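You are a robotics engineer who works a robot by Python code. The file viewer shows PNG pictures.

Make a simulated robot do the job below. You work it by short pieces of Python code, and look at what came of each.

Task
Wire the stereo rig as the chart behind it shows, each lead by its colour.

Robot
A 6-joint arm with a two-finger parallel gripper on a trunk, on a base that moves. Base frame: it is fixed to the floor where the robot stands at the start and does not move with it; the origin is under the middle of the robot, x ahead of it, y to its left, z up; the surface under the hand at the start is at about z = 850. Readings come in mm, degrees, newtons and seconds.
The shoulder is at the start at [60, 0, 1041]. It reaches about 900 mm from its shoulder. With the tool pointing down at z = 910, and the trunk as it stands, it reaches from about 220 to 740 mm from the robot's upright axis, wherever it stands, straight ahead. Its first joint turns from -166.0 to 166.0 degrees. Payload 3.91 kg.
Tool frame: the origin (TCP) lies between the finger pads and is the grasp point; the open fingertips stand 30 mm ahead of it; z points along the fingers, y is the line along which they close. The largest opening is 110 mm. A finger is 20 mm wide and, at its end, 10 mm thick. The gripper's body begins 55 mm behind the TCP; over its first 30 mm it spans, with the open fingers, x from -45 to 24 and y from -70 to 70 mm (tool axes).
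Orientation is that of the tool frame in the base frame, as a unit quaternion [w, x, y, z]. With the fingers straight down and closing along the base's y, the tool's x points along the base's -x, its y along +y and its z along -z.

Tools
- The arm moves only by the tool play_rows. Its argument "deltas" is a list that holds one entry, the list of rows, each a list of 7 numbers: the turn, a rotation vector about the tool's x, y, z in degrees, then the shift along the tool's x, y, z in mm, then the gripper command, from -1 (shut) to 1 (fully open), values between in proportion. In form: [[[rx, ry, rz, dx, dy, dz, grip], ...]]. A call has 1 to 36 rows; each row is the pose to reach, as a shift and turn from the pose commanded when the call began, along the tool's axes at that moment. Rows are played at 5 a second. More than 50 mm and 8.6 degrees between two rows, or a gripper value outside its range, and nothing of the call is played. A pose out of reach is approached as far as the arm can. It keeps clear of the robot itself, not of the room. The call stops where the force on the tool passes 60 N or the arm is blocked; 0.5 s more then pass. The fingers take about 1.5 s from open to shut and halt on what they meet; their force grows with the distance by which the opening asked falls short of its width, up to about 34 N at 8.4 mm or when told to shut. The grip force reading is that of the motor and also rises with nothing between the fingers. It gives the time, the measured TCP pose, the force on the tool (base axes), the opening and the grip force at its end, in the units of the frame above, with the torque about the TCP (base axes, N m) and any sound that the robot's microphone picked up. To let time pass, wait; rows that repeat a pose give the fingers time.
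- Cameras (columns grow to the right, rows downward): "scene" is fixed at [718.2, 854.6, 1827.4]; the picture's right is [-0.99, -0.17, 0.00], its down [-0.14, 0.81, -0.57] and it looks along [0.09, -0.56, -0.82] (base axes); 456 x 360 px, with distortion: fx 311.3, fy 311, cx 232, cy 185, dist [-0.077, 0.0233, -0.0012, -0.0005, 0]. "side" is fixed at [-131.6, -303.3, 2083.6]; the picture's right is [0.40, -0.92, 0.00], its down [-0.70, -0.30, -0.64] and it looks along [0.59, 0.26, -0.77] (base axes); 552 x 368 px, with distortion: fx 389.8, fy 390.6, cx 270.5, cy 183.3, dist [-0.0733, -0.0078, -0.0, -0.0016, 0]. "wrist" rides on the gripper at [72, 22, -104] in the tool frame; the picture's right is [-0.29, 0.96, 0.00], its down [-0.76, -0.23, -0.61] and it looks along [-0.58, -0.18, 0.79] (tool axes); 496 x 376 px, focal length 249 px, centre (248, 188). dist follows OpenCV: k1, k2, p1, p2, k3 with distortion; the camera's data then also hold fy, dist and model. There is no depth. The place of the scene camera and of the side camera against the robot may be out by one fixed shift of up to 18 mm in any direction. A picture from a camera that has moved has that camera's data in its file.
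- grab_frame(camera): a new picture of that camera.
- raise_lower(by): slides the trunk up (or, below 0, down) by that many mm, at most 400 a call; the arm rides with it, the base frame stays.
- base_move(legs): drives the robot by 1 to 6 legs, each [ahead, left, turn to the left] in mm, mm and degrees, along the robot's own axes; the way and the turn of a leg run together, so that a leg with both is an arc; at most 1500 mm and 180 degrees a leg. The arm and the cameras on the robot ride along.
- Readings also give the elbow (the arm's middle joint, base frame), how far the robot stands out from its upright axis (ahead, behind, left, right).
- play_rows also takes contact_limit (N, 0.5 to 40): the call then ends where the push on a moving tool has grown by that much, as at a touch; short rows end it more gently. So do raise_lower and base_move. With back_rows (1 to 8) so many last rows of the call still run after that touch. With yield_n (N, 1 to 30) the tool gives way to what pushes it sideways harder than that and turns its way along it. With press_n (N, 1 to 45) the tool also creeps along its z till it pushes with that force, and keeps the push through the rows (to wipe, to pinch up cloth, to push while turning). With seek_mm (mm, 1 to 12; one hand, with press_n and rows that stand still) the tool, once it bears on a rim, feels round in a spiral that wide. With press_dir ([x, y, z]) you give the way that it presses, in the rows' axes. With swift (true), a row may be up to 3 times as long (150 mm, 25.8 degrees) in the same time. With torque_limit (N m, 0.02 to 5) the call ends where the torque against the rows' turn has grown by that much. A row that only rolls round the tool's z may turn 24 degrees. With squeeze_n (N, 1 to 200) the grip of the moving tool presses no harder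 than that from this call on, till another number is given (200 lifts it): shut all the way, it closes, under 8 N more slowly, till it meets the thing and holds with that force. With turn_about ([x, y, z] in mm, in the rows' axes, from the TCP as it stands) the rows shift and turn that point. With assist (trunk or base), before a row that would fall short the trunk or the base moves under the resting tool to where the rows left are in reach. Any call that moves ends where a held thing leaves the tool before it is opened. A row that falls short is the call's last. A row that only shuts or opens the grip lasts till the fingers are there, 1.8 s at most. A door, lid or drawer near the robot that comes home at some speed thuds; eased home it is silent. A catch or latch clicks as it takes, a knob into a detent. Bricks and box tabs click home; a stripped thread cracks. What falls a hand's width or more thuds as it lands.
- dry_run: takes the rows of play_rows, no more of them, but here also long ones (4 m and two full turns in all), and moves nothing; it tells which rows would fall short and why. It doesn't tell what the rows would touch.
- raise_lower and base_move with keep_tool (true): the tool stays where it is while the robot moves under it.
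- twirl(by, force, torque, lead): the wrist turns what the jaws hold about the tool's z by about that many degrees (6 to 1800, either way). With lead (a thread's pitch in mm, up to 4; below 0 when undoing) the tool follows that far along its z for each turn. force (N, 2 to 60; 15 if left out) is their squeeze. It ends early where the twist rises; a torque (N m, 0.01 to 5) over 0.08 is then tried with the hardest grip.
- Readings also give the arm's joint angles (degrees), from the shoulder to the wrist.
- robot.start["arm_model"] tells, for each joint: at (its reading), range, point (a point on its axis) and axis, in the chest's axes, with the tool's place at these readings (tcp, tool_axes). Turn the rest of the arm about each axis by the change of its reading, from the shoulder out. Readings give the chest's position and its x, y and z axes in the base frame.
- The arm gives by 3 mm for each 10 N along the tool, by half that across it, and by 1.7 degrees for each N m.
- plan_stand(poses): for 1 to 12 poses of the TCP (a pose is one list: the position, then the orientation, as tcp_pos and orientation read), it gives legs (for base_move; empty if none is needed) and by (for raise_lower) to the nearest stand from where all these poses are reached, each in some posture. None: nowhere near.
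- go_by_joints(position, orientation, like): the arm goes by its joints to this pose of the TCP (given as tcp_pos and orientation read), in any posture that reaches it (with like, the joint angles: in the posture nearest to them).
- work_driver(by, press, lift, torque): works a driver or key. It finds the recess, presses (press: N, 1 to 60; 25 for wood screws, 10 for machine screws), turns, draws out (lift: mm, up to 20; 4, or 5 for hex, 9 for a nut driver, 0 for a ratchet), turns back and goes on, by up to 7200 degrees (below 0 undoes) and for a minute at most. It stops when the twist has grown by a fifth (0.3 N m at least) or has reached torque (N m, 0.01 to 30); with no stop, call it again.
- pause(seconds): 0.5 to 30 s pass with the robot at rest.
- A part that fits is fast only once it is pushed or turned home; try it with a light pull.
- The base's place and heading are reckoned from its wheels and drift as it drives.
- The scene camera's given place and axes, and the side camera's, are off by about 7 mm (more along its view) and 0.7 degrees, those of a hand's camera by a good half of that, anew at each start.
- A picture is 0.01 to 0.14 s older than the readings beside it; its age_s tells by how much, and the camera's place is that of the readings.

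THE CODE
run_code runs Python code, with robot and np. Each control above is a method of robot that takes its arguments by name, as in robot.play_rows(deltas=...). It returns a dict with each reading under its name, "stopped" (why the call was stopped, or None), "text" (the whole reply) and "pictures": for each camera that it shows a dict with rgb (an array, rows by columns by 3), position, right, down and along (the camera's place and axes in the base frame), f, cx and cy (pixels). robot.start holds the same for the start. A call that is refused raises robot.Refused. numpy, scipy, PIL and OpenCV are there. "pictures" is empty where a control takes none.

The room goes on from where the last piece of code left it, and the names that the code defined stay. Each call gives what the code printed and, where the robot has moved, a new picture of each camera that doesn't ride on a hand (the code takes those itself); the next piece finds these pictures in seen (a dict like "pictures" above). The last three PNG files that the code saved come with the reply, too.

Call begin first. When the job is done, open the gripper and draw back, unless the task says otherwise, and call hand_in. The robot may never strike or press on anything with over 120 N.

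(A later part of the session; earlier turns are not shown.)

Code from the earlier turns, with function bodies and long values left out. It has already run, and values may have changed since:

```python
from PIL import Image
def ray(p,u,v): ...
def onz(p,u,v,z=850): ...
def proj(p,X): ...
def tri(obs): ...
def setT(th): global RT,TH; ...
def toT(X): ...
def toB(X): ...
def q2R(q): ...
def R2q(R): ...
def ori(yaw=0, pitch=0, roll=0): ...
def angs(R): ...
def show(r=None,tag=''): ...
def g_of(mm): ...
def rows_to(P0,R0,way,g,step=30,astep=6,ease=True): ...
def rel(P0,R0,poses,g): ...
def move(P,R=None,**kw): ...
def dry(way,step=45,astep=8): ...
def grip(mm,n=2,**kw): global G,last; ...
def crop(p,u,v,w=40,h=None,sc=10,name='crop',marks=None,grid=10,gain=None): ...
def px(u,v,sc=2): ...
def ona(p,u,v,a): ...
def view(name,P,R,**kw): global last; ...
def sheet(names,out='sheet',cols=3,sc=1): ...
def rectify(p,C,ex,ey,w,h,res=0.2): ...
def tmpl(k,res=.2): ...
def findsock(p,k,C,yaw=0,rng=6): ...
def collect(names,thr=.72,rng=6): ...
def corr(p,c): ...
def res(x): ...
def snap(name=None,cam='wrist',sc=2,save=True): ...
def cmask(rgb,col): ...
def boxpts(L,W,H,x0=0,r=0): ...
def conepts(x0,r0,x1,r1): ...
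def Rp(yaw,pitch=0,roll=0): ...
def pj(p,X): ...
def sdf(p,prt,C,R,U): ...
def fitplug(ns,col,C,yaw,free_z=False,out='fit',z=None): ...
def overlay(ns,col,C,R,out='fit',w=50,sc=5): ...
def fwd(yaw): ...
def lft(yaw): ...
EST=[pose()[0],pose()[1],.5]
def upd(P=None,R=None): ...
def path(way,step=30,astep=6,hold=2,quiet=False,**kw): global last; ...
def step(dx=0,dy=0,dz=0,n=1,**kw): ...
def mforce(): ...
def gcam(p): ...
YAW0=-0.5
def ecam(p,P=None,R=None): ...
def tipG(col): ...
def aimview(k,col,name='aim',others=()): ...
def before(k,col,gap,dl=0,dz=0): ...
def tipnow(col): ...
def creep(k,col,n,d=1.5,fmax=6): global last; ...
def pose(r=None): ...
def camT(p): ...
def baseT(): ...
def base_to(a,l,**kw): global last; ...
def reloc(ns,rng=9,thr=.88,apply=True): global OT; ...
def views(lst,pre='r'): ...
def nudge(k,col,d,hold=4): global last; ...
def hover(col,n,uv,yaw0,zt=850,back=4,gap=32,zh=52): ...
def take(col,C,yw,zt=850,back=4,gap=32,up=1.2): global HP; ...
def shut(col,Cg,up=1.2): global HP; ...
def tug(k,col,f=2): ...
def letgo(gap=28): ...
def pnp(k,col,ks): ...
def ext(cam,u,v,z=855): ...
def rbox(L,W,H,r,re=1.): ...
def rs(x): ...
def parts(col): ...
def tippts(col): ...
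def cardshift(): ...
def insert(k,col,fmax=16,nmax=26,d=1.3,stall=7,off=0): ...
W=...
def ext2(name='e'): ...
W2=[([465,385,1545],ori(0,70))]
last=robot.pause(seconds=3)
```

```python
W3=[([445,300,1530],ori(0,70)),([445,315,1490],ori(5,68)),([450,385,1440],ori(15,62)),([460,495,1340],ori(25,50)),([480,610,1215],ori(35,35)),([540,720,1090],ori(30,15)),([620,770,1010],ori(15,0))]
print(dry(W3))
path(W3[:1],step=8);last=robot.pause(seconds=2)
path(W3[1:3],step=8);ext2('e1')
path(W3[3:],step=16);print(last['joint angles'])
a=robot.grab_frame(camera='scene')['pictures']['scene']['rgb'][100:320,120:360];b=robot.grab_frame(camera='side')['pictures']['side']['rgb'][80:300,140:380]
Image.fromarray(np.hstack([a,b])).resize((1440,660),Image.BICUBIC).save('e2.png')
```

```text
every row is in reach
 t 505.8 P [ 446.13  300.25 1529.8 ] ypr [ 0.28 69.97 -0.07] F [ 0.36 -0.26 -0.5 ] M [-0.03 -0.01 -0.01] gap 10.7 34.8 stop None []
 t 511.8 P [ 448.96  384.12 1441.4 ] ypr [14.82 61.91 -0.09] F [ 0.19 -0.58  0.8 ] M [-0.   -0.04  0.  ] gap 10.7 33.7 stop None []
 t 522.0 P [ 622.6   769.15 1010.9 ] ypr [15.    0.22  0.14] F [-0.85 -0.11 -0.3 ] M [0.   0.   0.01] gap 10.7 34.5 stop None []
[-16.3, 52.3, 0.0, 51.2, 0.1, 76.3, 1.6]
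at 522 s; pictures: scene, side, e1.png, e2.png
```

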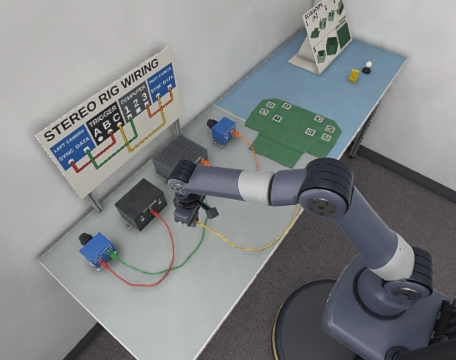

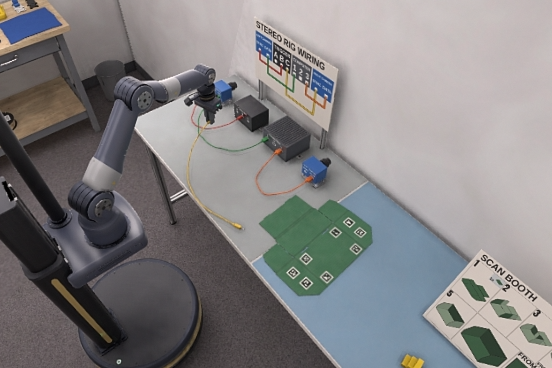

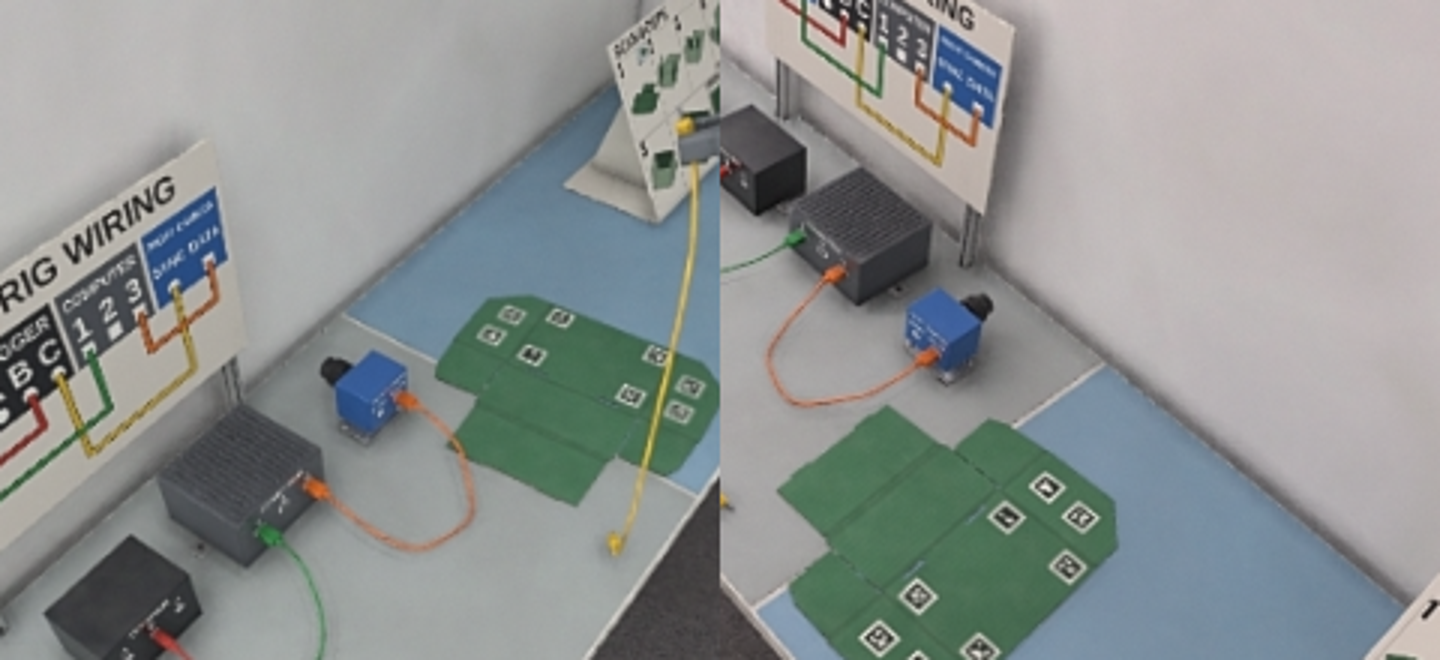

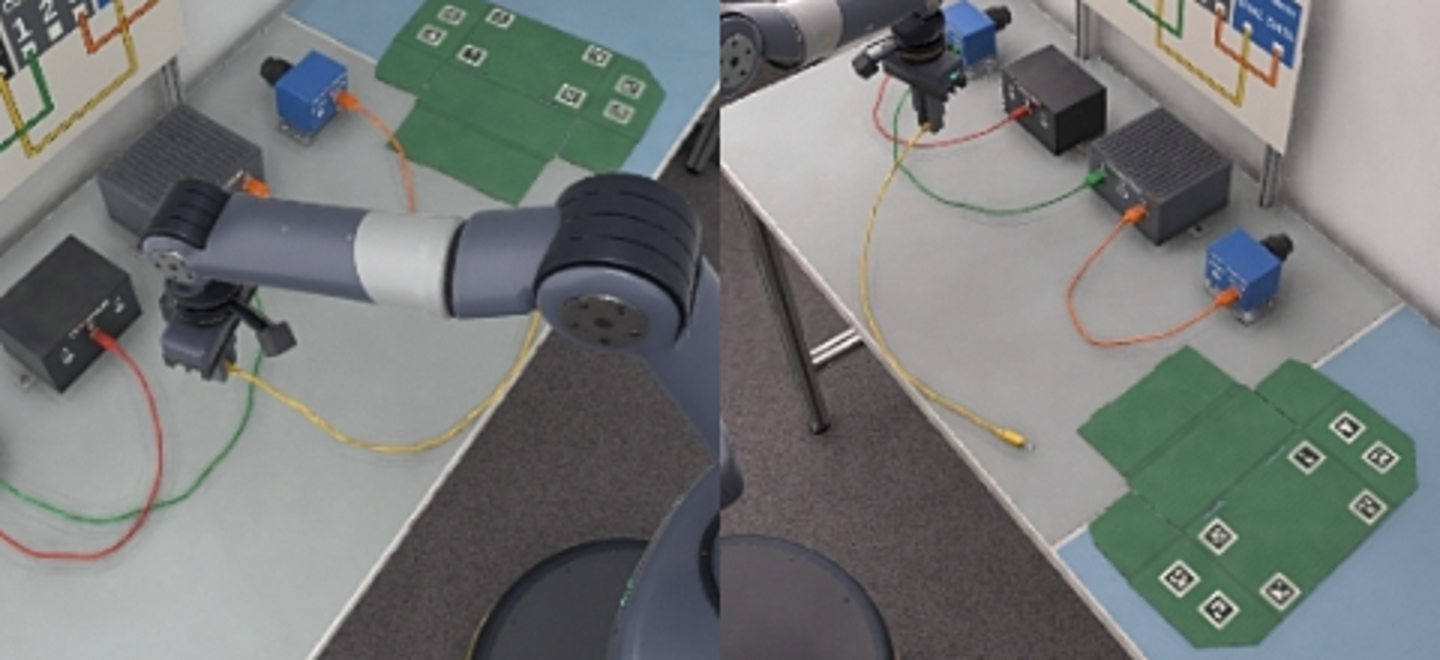

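```python
move([650,765,995],ori(10,0),step=12)
base_to(145,570,keep_tool=True)
ns=views([([705,735,965],ori(5,18)),([715,700,960],ori(10,15)),([715,790,960],ori(-5,15))])
x=reloc(ns,rng=14);sheet(ns)
```

```text
t 523.1 P [651.09 764.76 995.2 ] ypr [ 9.8  -0.23 -0.04] F [-0.76 -0.06 -0.5 ] M [-0.03  0.01  0.03] gap 10.7 34.0 stop None []
base (array([141.45, 569.45]), np.float64(0.6288484786853985)) None
 t 526.8 P [648.66 767.67 995.4 ] ypr [10.14 -0.24  0.08] F [ 0.22  0.23 -0.4 ] M [-0.03  0.01  0.01] gap 10.7 34.0 stop None []
[('r0', '2', 0.95), ('r0', 'A', 0.97), ('r1', '2', 0.95), ('r1', 'A', 0.97), ('r1', 'C', 0.97), ('r2', '2', 0.95), ('r2', 'A', 0.97)]
shift [ 0.9  -8.44 -0.04 -0.24] +- [0.46 0.43 0.3  0.1 ] chi 0.68
at 531 s; pictures: scene, side, sheet.png
```

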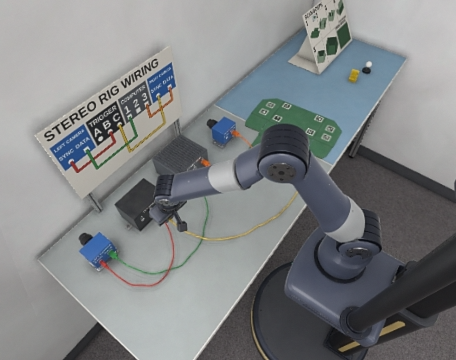

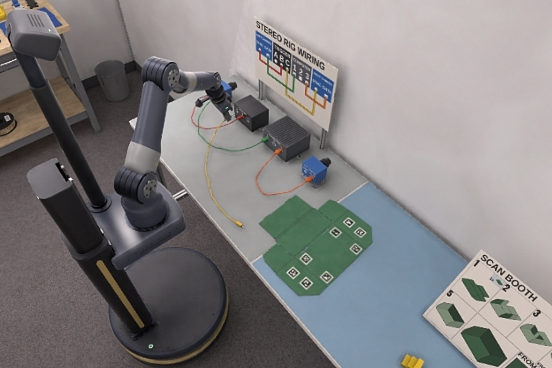

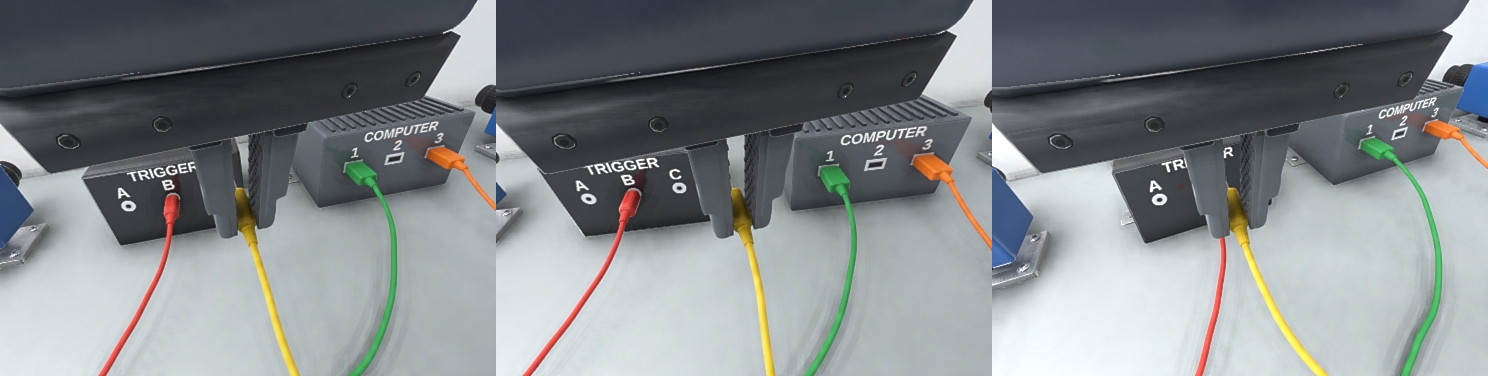

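```python
HP=np.array([2.5,.3,-24.95])
move([730,765,950],ori(YAW0),step=10)
move(before('C','yellow',15,dl=8),ori(YAW0),step=8,hold=2)
move(before('C','yellow',6,dl=8),ori(YAW0),step=5,hold=3)
aimview('C','yellow',others=['A','2']);snap('last');nd=pnp('C','yellow',['A','C','2']);print(last['joint angles'])
```

```text
t 532.7 P [730.35 763.85 951.3 ] ypr [-0.85  0.14 -0.08] F [-0.07 -0.72 -0.8 ] M [ 0.03 -0.01 -0.01] gap 10.7 34.1 stop None []
 t 534.3 P [754.25 767.43 924.8 ] ypr [-0.85  0.14 -0.08] F [-0.84 -0.33 -0.2 ] M [-0.01  0.05 -0.01] gap 10.7 33.5 stop None []
 t 535.4 P [763.75 768.5  925.  ] ypr [-0.37  0.06 -0.22] F [-0.36  0.26  0.3 ] M [ 0.   -0.01  0.01] gap 10.7 34.0 stop None []
tip [793.74 768.67 899.56] socket-tip [ 6.21 -7.96 -0.21]
C seen off by [0.  0.2 1.8] score 0.74  => need [ 6.21 -7.76  1.59]
A seen off by [ 0.  -0.8  1.6] score 0.96  => need [ 6.21 -8.76  1.39]
2 seen off by [0.  1.8 1.8] score 0.95  => need [ 6.21 -6.16  1.59]
pnp ['A', '2'] [ 1.   -0.31  0.45] need [ 7.2  -8.27  0.25]
[-17.9, 59.0, 0.0, 54.4, -0.1, 66.6, 19.0]
at 535 s; pictures: scene, side, aim.png, last.png
```

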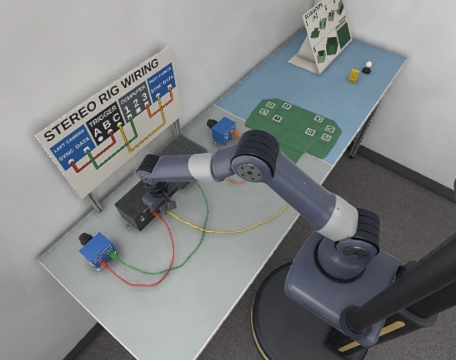

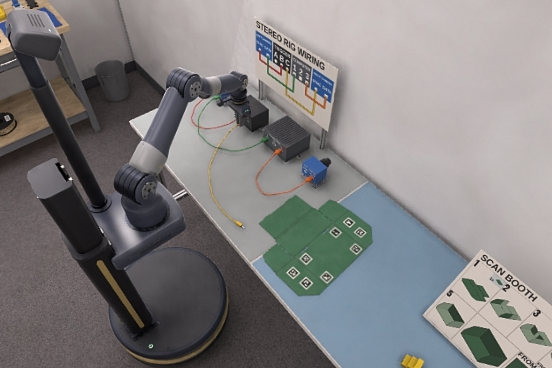

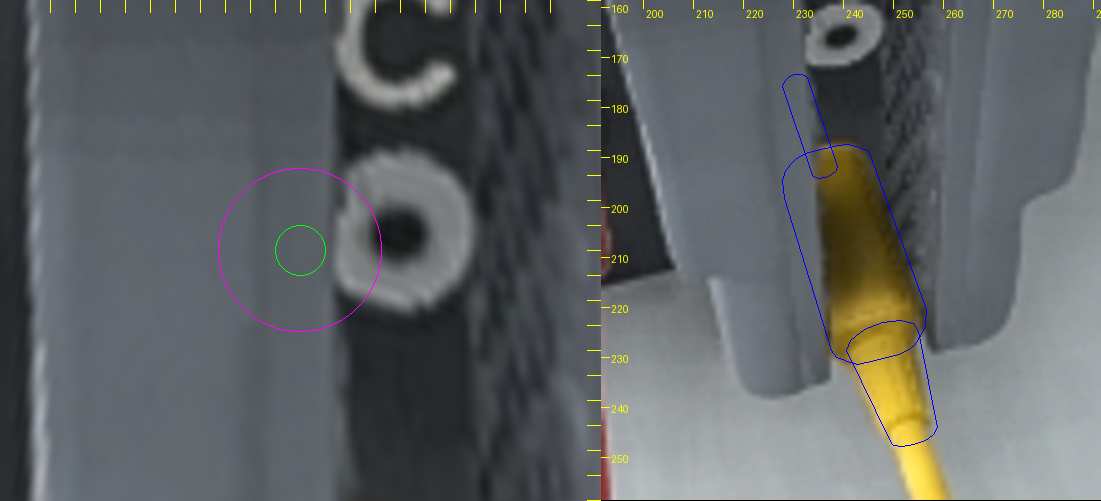

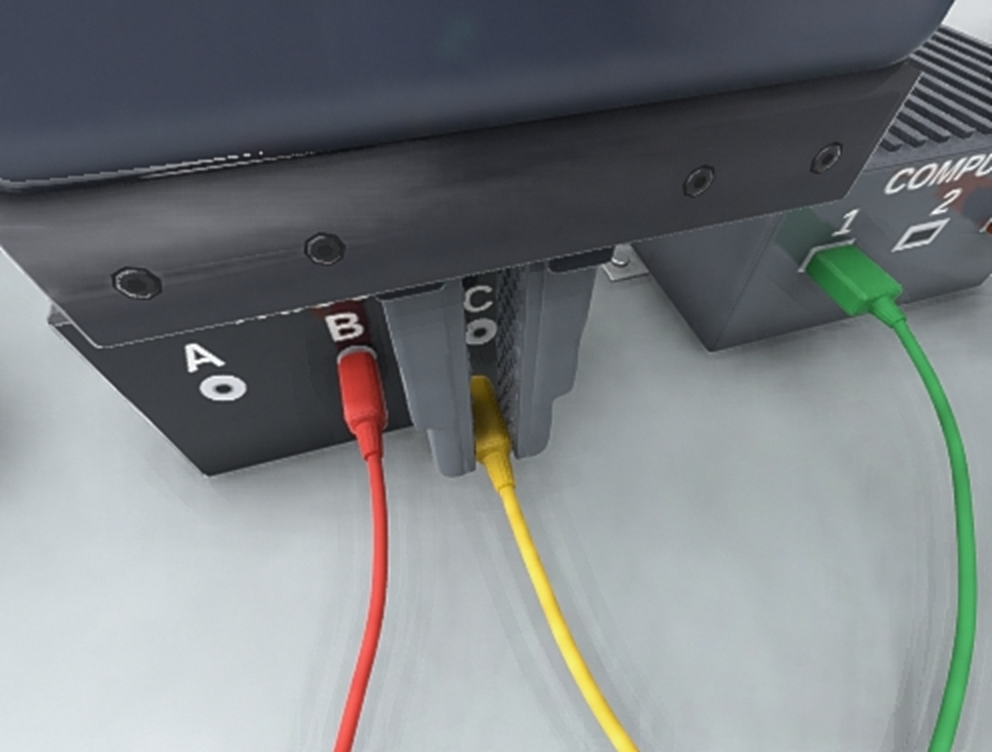

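```python
step(dx=3.5,dy=-8.4,dz=.6,n=2,hold=3)
aimview('C','yellow',others=['A'],name='aim0')
ok=insert('C','yellow',off=1);print(ok)
aimview('C','yellow');
```

```text
t 536.5 P [768.32 762.21 924.7 ] ypr [-0.37  0.06 -0.22] F [0.35 0.19 0.8 ] M [-0.02 -0.02  0.01] gap 10.7 34.0 stop None []
tip [797.34 760.76 900.06] socket-tip [ 2.6  -0.06 -0.71]
C seen off by [0.  0.4 2.6] score 0.43  => need [2.6  0.34 1.89]
A seen off by [ 0.  -1.   2.4] score 0.96  => need [ 2.6  -1.06  1.69]
cmd [-1.31  0.06  0.7 ] meas [-1.39  1.09 -1.08] F [0.05 0.01 0.09] M [-0.02 -0.   -0.02] ypr [-0.37  0.06 -0.22] []
cmd [-0.01  0.05  0.7 ] meas [ 0.44 -1.11 -0.28] F [-0.    0.09 -0.2 ] M [-0.   -0.01  0.  ] ypr [-0.37  0.06 -0.22] []
cmd [1.29 0.04 0.7 ] meas [-0.02 -0.35  1.78] F [-0.13 -0.23  0.85] M [-0.03 -0.06  0.  ] ypr [-0.37  0.17 -0.19] []
cmd [2.59 0.02 0.88] meas [ 4.05 -0.28  0.82] F [-1.38 -1.57  0.33] M [-0.01  0.05 -0.08] ypr [-0.48  0.06 -0.22] []
cmd [ 3.89 -0.25  0.88] meas [3.27 0.45 1.37] F [-2.49 -1.06  0.18] M [-0.05  0.04 -0.02] ypr [-0.48 -0.05 -0.25] []
cmd [ 5.19 -0.45  0.88] meas [2.62 0.62 1.14] F [-3.84  0.5   0.16] M [ 0.02  0.08 -0.01] ypr [-0.15 -0.11 -0.03] []
cmd [ 6.49 -0.46  0.88] meas [ 4.88 -0.73  2.24] F [-2.96 -0.06 -0.02] M [0.01 0.09 0.  ] ypr [-0.26 -0.11 -0.03] []
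cmd [ 7.79 -0.47  0.88] meas [ 5.96 -0.78  0.84] F [-3.73  0.38  0.42] M [0.03 0.07 0.03] ypr [-0.15 -0.11 -0.03] []
cmd [ 9.09 -0.48  0.88] meas [ 6.45 -0.74  0.78] F [-4.4   0.7   0.88] M [0.03 0.09 0.02] ypr [-0.15 -0.22 -0.06] []
cmd [10.39 -0.37  1.08] meas [ 7.56 -0.35 -0.12] F [-6.05 -0.02  1.09] M [-0.02  0.09 -0.01] ypr [-0.26 -0.42 -0.22] []
cmd [11.69 -0.39  1.32] meas [ 7.89 -0.39 -0.1 ] F [-7.19  1.36 -0.63] M [0.   0.19 0.01] ypr [-0.26 -0.58 -0.03] []
cmd [12.99 -0.17  1.18] meas [9.41 0.36 1.81] F [-9.74  0.02  1.5 ] M [ 0.03  0.21 -0.03] ypr [-0.26 -0.56 -0.14] []
cmd [14.29 -0.18  1.51] meas [10.16  0.49  1.26] F [-11.47  -1.03   1.53] M [-0.05  0.28 -0.05] ypr [-0.37 -0.67 -0.17] []
cmd [15.59 -0.36  1.84] meas [10.5  -0.32  0.17] F [-8.99 -0.01  0.87] M [0.01 0.16 0.03] ypr [-0.26 -0.44 -0.11] []
cmd [16.89 -0.38  2.04] meas [12.68 -0.39  0.26] F [-8.78  0.14 -0.99] M [0.01 0.26 0.01] ypr [-0.26 -0.67 -0.17] ['heard: snap']
cmd [18.19 -0.39  1.82] meas [13.79 -0.53  0.44] F [-9.27  1.76 -0.71] M [0.06 0.25 0.06] ypr [-0.26 -0.69 -0.06] []
cmd [19.49 -0.1   1.66] meas [13.82 -0.45  0.47] F [-13.39   0.58  -0.44] M [0.05 0.29 0.04] ypr [-0.26 -0.83  0.03] []
cmd [20.79 -0.11  1.66] meas [13.87 -0.52  0.53] F [-15.8   -0.57   0.2 ] M [-0.    0.33 -0.04] ypr [-0.37 -0.92 -0.11] []
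cmd [22.09 -0.12  1.66] meas [13.86 -0.5   0.42] F [-19.46  -0.75   0.73] M [0.01 0.37 0.  ] ypr [-0.38 -1.14 -0.17] []
True
tip [821.52 760.59 900.42] socket-tip [-21.57   0.11  -1.07]
C seen off by [0. 4. 4.] score 0.02  => need [-21.57   4.11   2.93]
at 554 s; pictures: scene, side, aim0.png, aim.png
```

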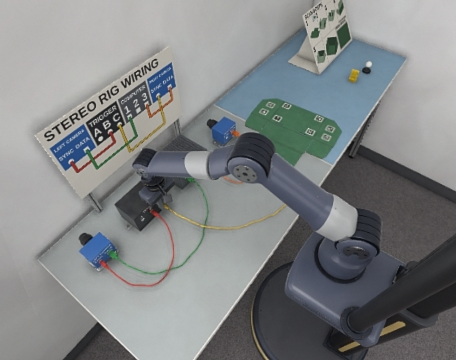

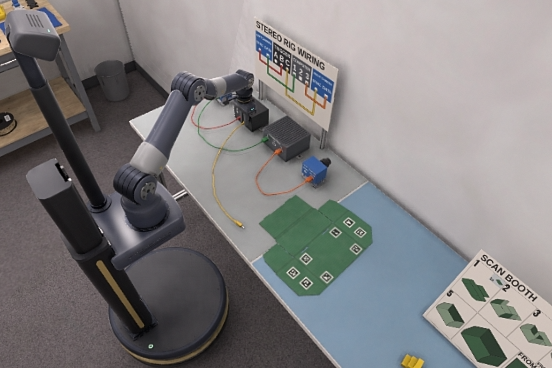

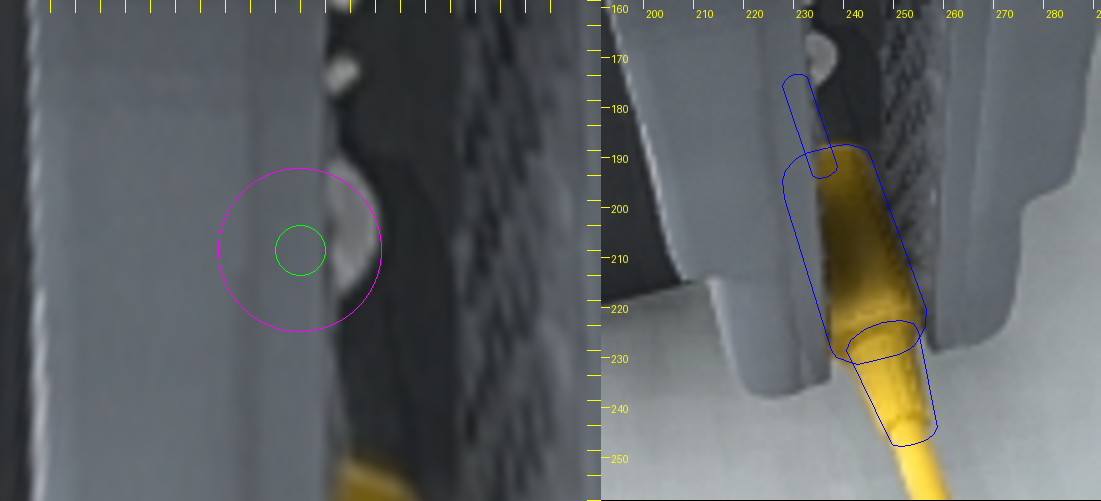

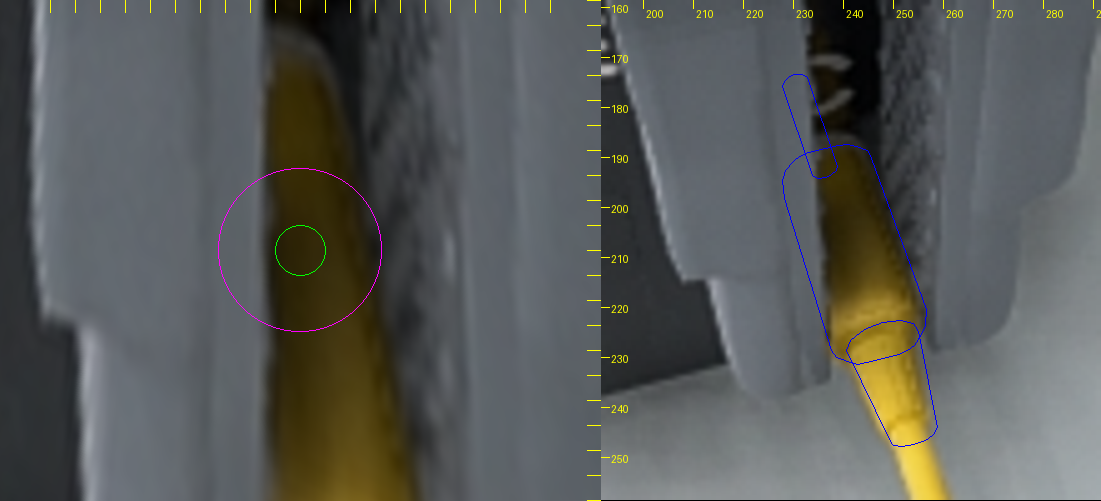

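```python
assert tug('C','yellow')
letgo(20);grip(45)
X=ext('side',238.5,226)-[8,24,0];print(X)
path([([680,700,990],ori(-10)),([X[0]+5,X[1]+20,945],ori(-85))]);snap('y3');print(last['joint angles'])
```

```text
cmd [20.09 -0.21  1.81] meas [13.97 -0.47  0.54] F [-15.93  -0.65   0.23] M [-0.01  0.36 -0.05] ypr [-0.26 -0.89 -0.22] []
cmd [18.09 -0.29  1.85] meas [13.85 -0.45  0.56] F [-9.96  0.52 -0.95] M [-0.02  0.24 -0.02] ypr [-0.26 -0.67 -0.17] []
cmd [16.09 -0.23  1.66] meas [13.89 -0.47  0.51] F [-7.58 -0.02  0.59] M [-0.01  0.17 -0.01] ypr [-0.37 -0.36  0.03] []
cmd [14.09 -0.23  1.78] meas [13.88 -0.54  0.5 ] F [-2.72  0.21 -1.92] M [0.03 0.12 0.01] ypr [-0.26 -0.19 -0.17] []
cmd [13.29 -0.21  1.4 ] meas [13.87 -0.45  0.44] F [-1.07  0.26 -0.09] M [-0.01  0.02 -0.04] ypr [-0.37 -0.11 -0.03] []
cmd [12.49 -0.18  1.38] meas [13.91 -0.57  0.55] F [ 3.43 -0.91 -0.99] M [-0.03 -0.05 -0.03] ypr [-0.48  0.31 -0.28] []
cmd [14.69 -0.18  1.38] meas [13.86 -0.37  0.43] F [-2.92 -0.57 -1.2 ] M [ 0.01  0.09 -0.02] ypr [-0.26 -0.33 -0.08] []
grip t 561.1 P [784.91 760.57 925.  ] ypr [-0.37 -0.39 -0.33] F [0.67 0.24 0.1 ] M [-0.02 -0.01  0.01] gap 20.0 0.2 stop None []
 t 562.4 P [782.74 759.54 967.  ] ypr [-0.26 -0.14  0.08] F [ 0.09 -0.18  0.8 ] M [0.04 0.01 0.03] gap 20.0 0.1 stop None []
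grip t 563.4 P [783.05 759.81 966.8 ] ypr [-0.26 -0.22 -0.06] F [ 0.38 -1.15  0.1 ] M [-0.04  0.   -0.01] gap 44.8 0.1 stop None []
[448.95 362.88 855.  ]
 t 568.4 P [454.59 384.92 940.5 ] ypr [-85.13  -0.32   0.35] F [ 0.57  0.42 -0.1 ] M [ 0.02 -0.01 -0.02] gap 44.8 0.0 stop None []
  off by 5.0
[38.5, 24.7, 0.0, 115.1, 0.8, 40.2, 46.7]
at 568 s; pictures: scene, side, y3.png
```

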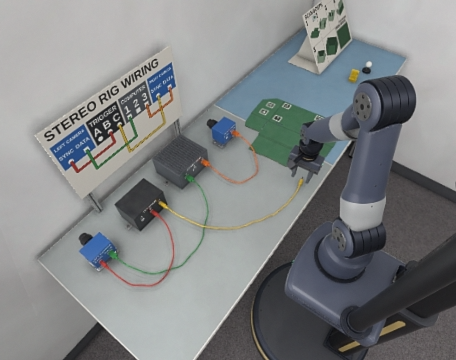

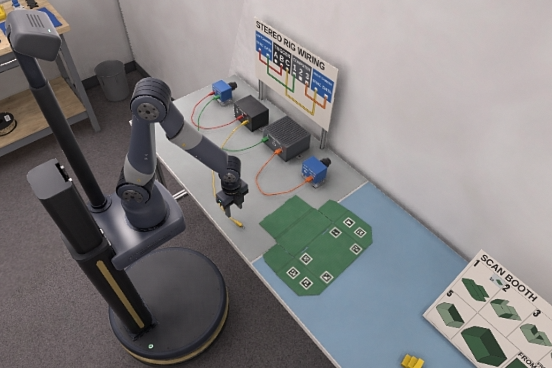

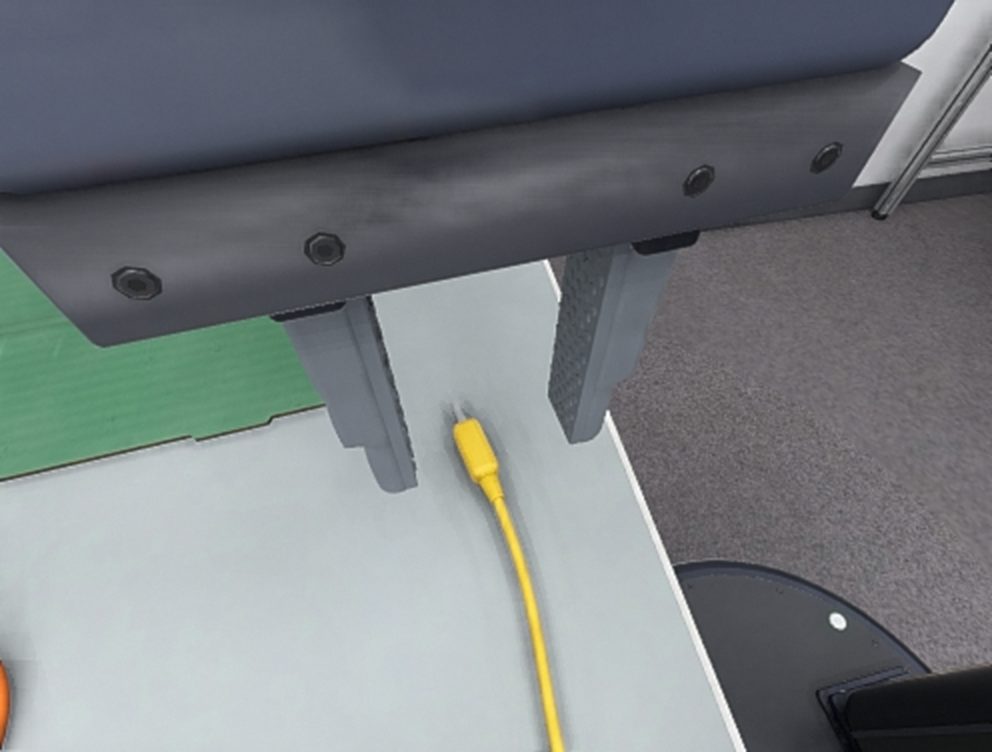

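```python
C,yw=hover('yellow','y3',(477,450),-78,back=3,zh=48)
Cg,yg=take('yellow',C,yw,back=3,gap=26)
assert abs(Cg[1])<3 and abs(yg)<5
shut('yellow',Cg)
P=EST[0].copy()
path([([P[0]+5,P[1]+18,915],ori(yw+5)),([540,395,950],ori(-45)),([640,390,960],ori(-15)),([725,382,945],ori(YAW0))],step=16,astep=5)
HP[1]=.3
move(before('RS','yellow',15,dl=8),ori(YAW0),step=8,hold=2)
move(before('RS','yellow',6,dl=8),ori(YAW0),step=5,hold=3)
aimview('RS','yellow',others=['RD','3']);snap('last');print(last['joint angles'])
```

```text
plug [452.54 360.65 855.75] yaw -79.2 rms 0.058
 t 569.7 P [450.64 361.79 898.3 ] ypr [-79.29  -0.09   0.07] F [-0.27 -0.14  0.3 ] M [ 0.03 -0.01 -0.01] gap 44.8 0.1 stop None []
plug [457.09 360.45 855.75] yaw -78.9 rms 0.047
grip t 570.5 P [450.38 363.57 901.  ] ypr [-79.29  -0.09   0.07] F [-0.25  1.34  0.  ] M [-0.01  0.02  0.  ] gap 25.8 0.1 stop None []
 t 571.6 P [455.74 363.7  885.6 ] ypr [-78.81  -0.     0.  ] F [ 0.16 -0.94 -0.8 ] M [ 0.   -0.01  0.02] gap 25.8 0.0 stop None []
 t 574.0 P [457.24 362.57 879.8 ] ypr [-78.81  -0.     0.  ] F [-0.41  0.35  0.9 ] M [0.02 0.01 0.02] gap 25.8 0.1 stop stopped in row 9: the force on the tool changed by as much as was asked; the commanded pose now lies on the row's line, as far along as the tool got []
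plug [  1.25  -1.78 -24.25] yaw -0.5 rms 0.056
 t 574.6 P [456.89 364.08 881.3 ] ypr [-78.81  -0.     0.  ] F [-0.48 -0.59 -0.5 ] M [-0.01  0.02 -0.02] gap 25.8 0.1 stop None []
grip t 575.8 P [456.62 362.46 881.9 ] ypr [-78.81  -0.     0.  ] F [0.54 0.06 0.6 ] M [ 0.01 -0.03  0.02] gap 10.6 33.9 stop None []
HP [  1.25   0.5  -24.95]
 t 581.5 P [724.12 380.26 945.  ] ypr [-0.62 -0.05 -0.25] F [ 0.31  0.28 -0.1 ] M [ 0.01  0.   -0.02] gap 10.6 34.0 stop None []
 t 582.9 P [752.09 379.77 924.2 ] ypr [-0.62 -0.05 -0.25] F [0.08 0.49 0.5 ] M [0.01 0.   0.  ] gap 10.6 34.0 stop None []
 t 584.0 P [762.15 381.93 926.2 ] ypr [-0.62 -0.05 -0.25] F [ 0.99 -0.16  0.1 ] M [ 0.   -0.02 -0.01] gap 10.6 33.7 stop None []
tip [790.6  380.85 900.4 ] socket-tip [ 6.19 -8.26 -0.29]
RS seen off by [0.  0.6 1.6] score 0.77  => need [ 6.19 -7.66  1.31]
RD seen off by [0.  0.8 1.6] score 0.12  => need [ 6.19 -7.46  1.31]
[20.1, 59.1, 0.0, 54.2, -0.2, 66.7, -18.6]
at 584 s; pictures: scene, side, fit.png, aim.png, last.png
```

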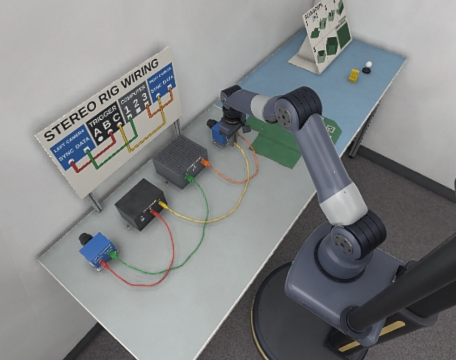

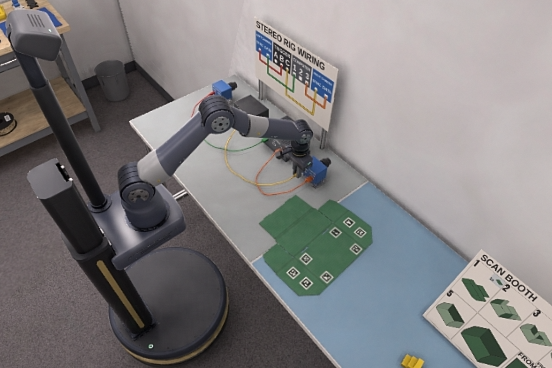

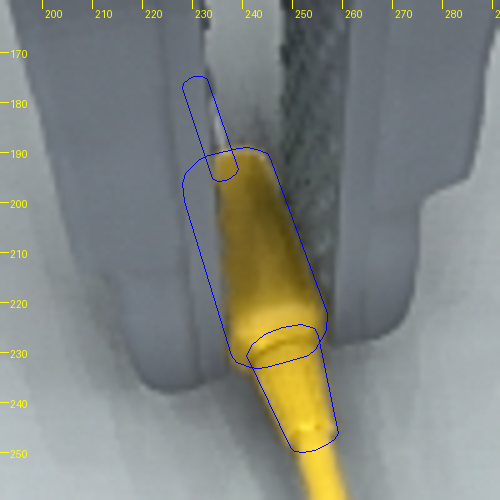

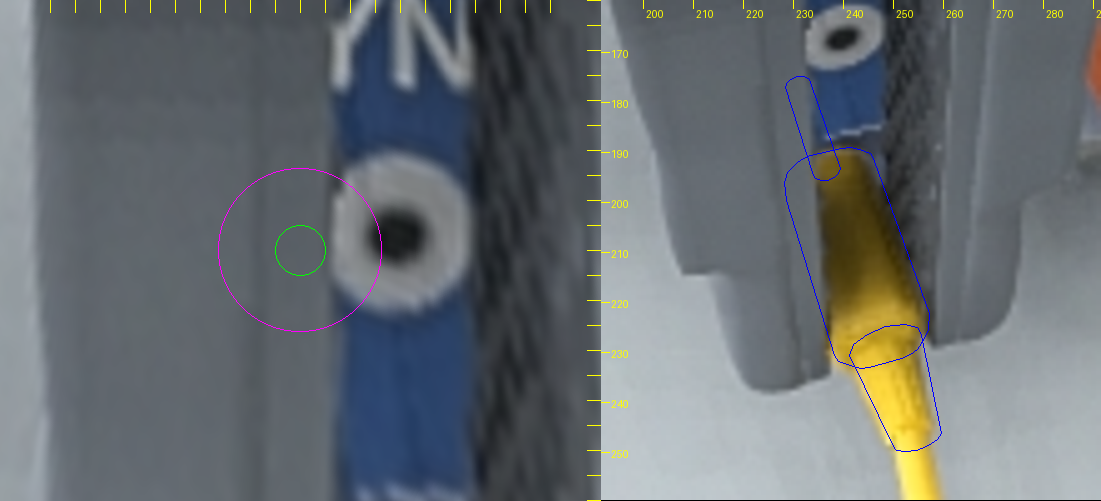

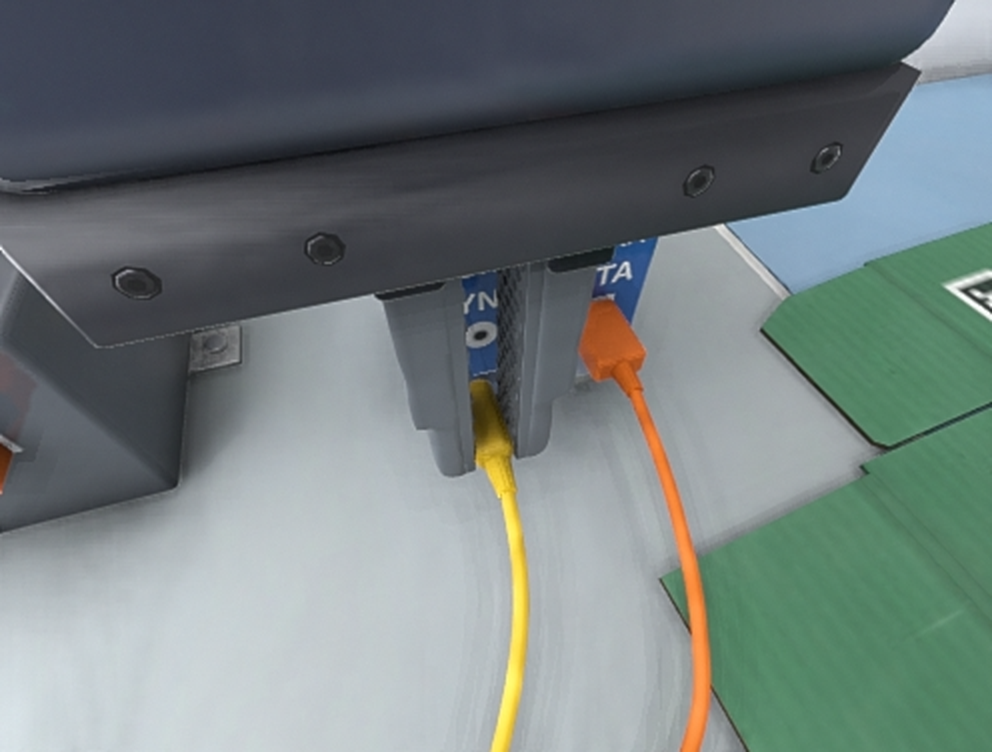

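```python
step(dx=3.5,dy=-8.1,dz=.4,n=2,hold=3)
aimview('RS','yellow',name='aim0')
ok=insert('RS','yellow',off=1);print(ok)
aimview('RS','yellow');
```

```text
t 585.1 P [765.69 371.81 926.6 ] ypr [-0.62 -0.05 -0.25] F [ 0.53  0.28 -0.3 ] M [ 0.    0.01 -0.01] gap 10.6 34.1 stop None []
tip [794.   372.47 901.02] socket-tip [ 2.8   0.12 -0.91]
RS seen off by [0.  0.8 0.4] score 0.43  => need [ 2.8   0.92 -0.51]
cmd [-1.48 -0.05  0.93] meas [-1.39 -0.68  0.11] F [-0.05  0.26 -0.02] M [-0.04  0.    0.01] ypr [-0.62 -0.05 -0.25] []
cmd [-0.18 -0.06  0.93] meas [-0.4  -0.84  0.11] F [0.02 0.35 0.03] M [-0.01 -0.02 -0.01] ypr [-0.62 -0.05 -0.25] []
cmd [ 1.12 -0.07  0.93] meas [ 1.57 -0.93  1.01] F [-0.2   0.22 -0.11] M [ 0.02  0.02 -0.02] ypr [-0.62 -0.05 -0.25] []
cmd [ 2.42 -0.09  0.93] meas [ 2.84 -0.19  1.25] F [-0.92  1.57 -0.58] M [0.03 0.05 0.02] ypr [-0.62 -0.19 -0.17] []
cmd [3.72 0.17 0.93] meas [3.23 0.25 1.35] F [-2.87 -0.65 -0.4 ] M [-0.02  0.04 -0.04] ypr [-0.85 -0.19 -0.17] []
cmd [5.02 0.05 0.93] meas [3.8  0.27 1.28] F [-3.24  1.04 -0.54] M [0.   0.08 0.03] ypr [-0.62 -0.33 -0.08] []
cmd [6.32 0.21 0.93] meas [ 6.18 -1.37  0.85] F [-2.81  0.87 -0.9 ] M [-0.    0.11  0.04] ypr [-0.62 -0.19 -0.17] []
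cmd [7.62 0.35 0.73] meas [ 7.33  0.62 -0.51] F [-3.86  0.82 -0.87] M [0.06 0.11 0.01] ypr [-0.62 -0.31 -0.2 ] []
cmd [8.92 0.48 0.54] meas [ 7.79  0.63 -0.44] F [-5.05 -0.32  1.1 ] M [-0.02  0.12 -0.01] ypr [-0.74 -0.17 -0.28] []
cmd [10.22  0.47  0.78] meas [9.79 0.8  0.54] F [-6.27  0.54 -0.3 ] M [0.04 0.14 0.03] ypr [-0.62 -0.42 -0.22] []
cmd [11.52  0.45  0.78] meas [ 8.75 -0.98 -0.42] F [-8.64 -0.6   1.98] M [0.02 0.17 0.02] ypr [-0.62 -0.53 -0.25] []
cmd [12.82  0.44  1.21] meas [ 8.77 -1.3   1.5 ] F [-10.56   0.06   0.35] M [-0.01  0.25 -0.01] ypr [-0.62 -0.69 -0.06] []
cmd [14.12  0.43  1.21] meas [ 9.13 -1.33  1.5 ] F [-12.14   0.5    2.09] M [0.05 0.24 0.03] ypr [-0.62 -0.69 -0.06] []
cmd [15.42  0.42  1.67] meas [13.13 -0.02 -0.14] F [-9.13  0.79  0.37] M [-0.01  0.17  0.  ] ypr [-0.62 -0.58 -0.03] ['heard: snap']
cmd [16.72  0.54  1.67] meas [14.47 -1.69 -0.34] F [-9.17  0.4   0.47] M [0.01 0.23 0.02] ypr [-0.62 -0.58 -0.03] []
cmd [18.02  0.53  1.67] meas [14.55 -1.75 -0.3 ] F [-12.28   0.8    0.34] M [-0.01  0.26  0.02] ypr [-0.62 -0.69 -0.06] []
cmd [19.32  0.66  1.67] meas [14.57 -1.88 -0.38] F [-14.81  -0.32   0.59] M [-0.03  0.25  0.  ] ypr [-0.74 -0.86 -0.34] []
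cmd [20.62  0.64  1.67] meas [14.55 -1.93 -0.35] F [-17.62   0.36   0.57] M [-0.02  0.28  0.  ] ypr [-0.74 -1.   -0.25] []
True
tip [816.99 373.1  901.31] socket-tip [-20.19  -0.51  -1.2 ]
RS seen off by [0. 4. 4.] score 0.07  => need [-20.19   3.49   2.8 ]
at 601 s; pictures: scene, side, aim0.png, aim.png
```

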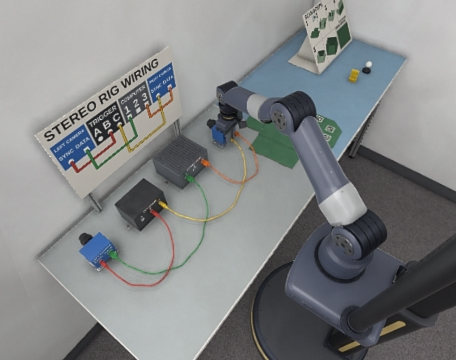

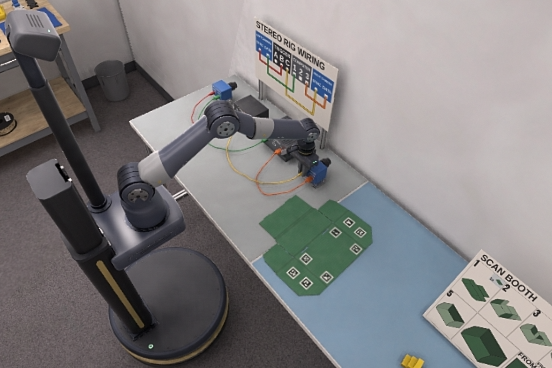

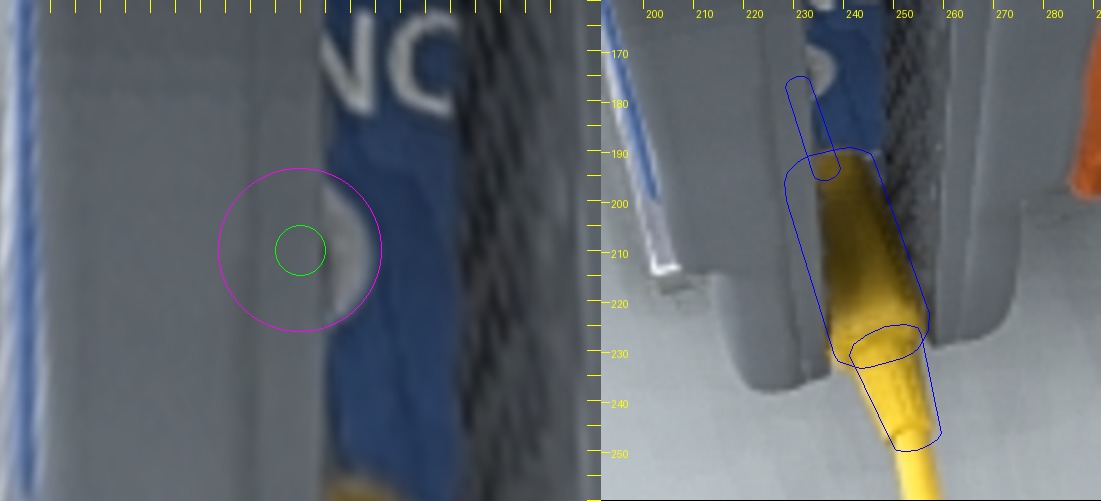

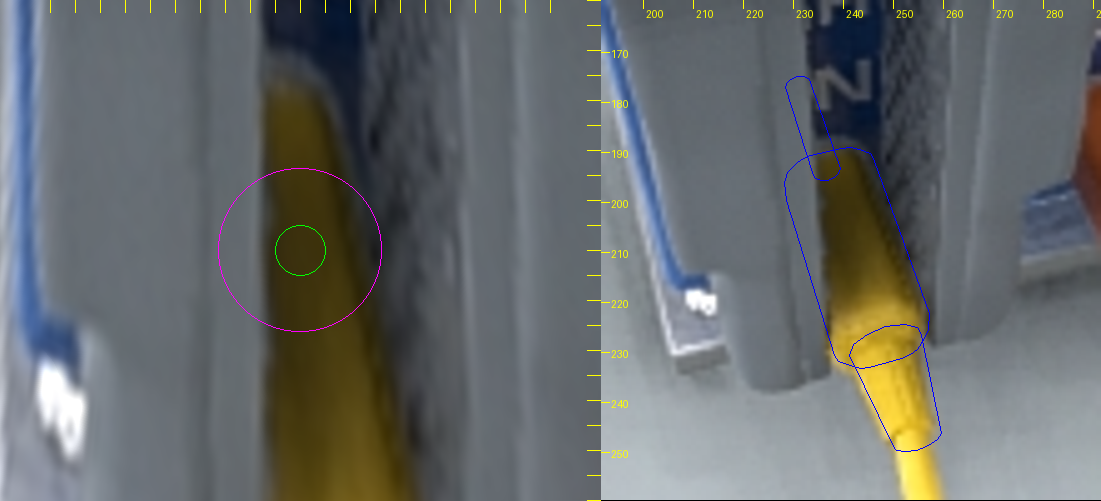

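```python
assert tug('RS','yellow')
letgo(20);step(dz=25,n=2);grip(110)
ims=[]
for nm,P,R,c in [('f1',[790,365,992],ori(-30,0),[790,353,900]),('f2',[800,580,992],ori(-10,0),[790,572,900]),('f3',[800,790,992],ori(-10,0),[790,782,900]),('f4',[735,930,995],ori(55,15),[790,1012,900])]:
    move(P,R,hold=3,step=25);p=snap(nm,save=False);u,v=pj(p,np.array([c],float))[0]
    ims.append(np.array(crop(p,u,v,80,60,sc=5,name=None,grid=0)))
Image.fromarray(np.vstack([np.hstack(ims[:2]),np.hstack(ims[2:])])).save('final.png')
```

```text
cmd [18.62  0.69  1.79] meas [14.52 -1.86 -0.34] F [-12.51   0.19   0.31] M [-0.01  0.25  0.02] ypr [-0.74 -0.78 -0.2 ] []
cmd [16.62  0.71  1.85] meas [14.53 -1.83 -0.33] F [-8.7   0.02  0.31] M [ 0.    0.19 -0.01] ypr [-0.62 -0.56 -0.14] []
cmd [14.62  0.71  1.91] meas [14.54 -1.73 -0.36] F [-2.83 -0.15 -2.39] M [0.01 0.11 0.  ] ypr [-0.51 -0.42 -0.22] []
cmd [13.82  0.7   1.43] meas [14.52 -1.82 -0.34] F [-1.65 -1.29 -0.59] M [-0.05  0.07 -0.05] ypr [-0.74 -0.17 -0.28] []
cmd [13.02  0.54  1.32] meas [14.61 -1.85 -0.23] F [ 0.74 -1.03 -0.74] M [-0.05 -0.03 -0.05] ypr [-0.85  0.06 -0.22] []
cmd [12.22  0.42  1.17] meas [14.52 -1.79 -0.33] F [ 3.62 -0.07 -1.34] M [ 0.06 -0.06 -0.01] ypr [-0.62  0.06 -0.22] []
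cmd [14.42  0.42  1.17] meas [14.5  -1.81 -0.31] F [-1.1   0.03 -2.19] M [0.02 0.09 0.03] ypr [-0.62 -0.31 -0.2 ] []
grip t 608.4 P [783.55 373.11 926.  ] ypr [-0.62 -0.06  0.22] F [0.67 0.24 0.8 ] M [-0.01  0.    0.03] gap 19.9 0.0 stop None []
 t 609.7 P [781.69 374.27 965.1 ] ypr [-0.62 -0.06  0.22] F [-0.14  0.27 -1.2 ] M [-0.01 -0.03  0.  ] gap 19.9 0.1 stop None []
 t 610.6 P [781.95 372.71 990.3 ] ypr [-0.62 -0.06  0.22] F [-0.3  -0.72  0.7 ] M [-0.   -0.01 -0.01] gap 19.9 0.1 stop None []
grip t 612.4 P [782.08 373.12 990.  ] ypr [-0.62  0.08 -0.33] F [-0.2  0.8  0.8] M [-0.03 -0.03  0.01] gap 109.6 0.0 stop None []
 t 614.1 P [789.74 364.61 991.3 ] ypr [-29.78   0.27  -0.25] F [-0.31 -0.05 -0.4 ] M [-0.   -0.04 -0.05] gap 109.6 0.0 stop None []
 t 616.6 P [799.14 579.19 993.2 ] ypr [-9.95  0.29 -0.14] F [1.07 0.11 0.5 ] M [-0.02 -0.02 -0.02] gap 109.6 0.1 stop None []
 t 619.9 P [800.74 788.4  992.  ] ypr [-10.05  -0.     0.  ] F [ 0.57  0.64 -0.6 ] M [ 0.02 -0.02  0.02] gap 109.6 0.0 stop None []
 t 622.9 P [733.32 930.46 994.2 ] ypr [55.06 14.85 -0.17] F [-0.13 -0.18 -0.7 ] M [0.   0.   0.01] gap 109.6 0.2 stop None []
at 623 s; pictures: scene, side, final.png
```

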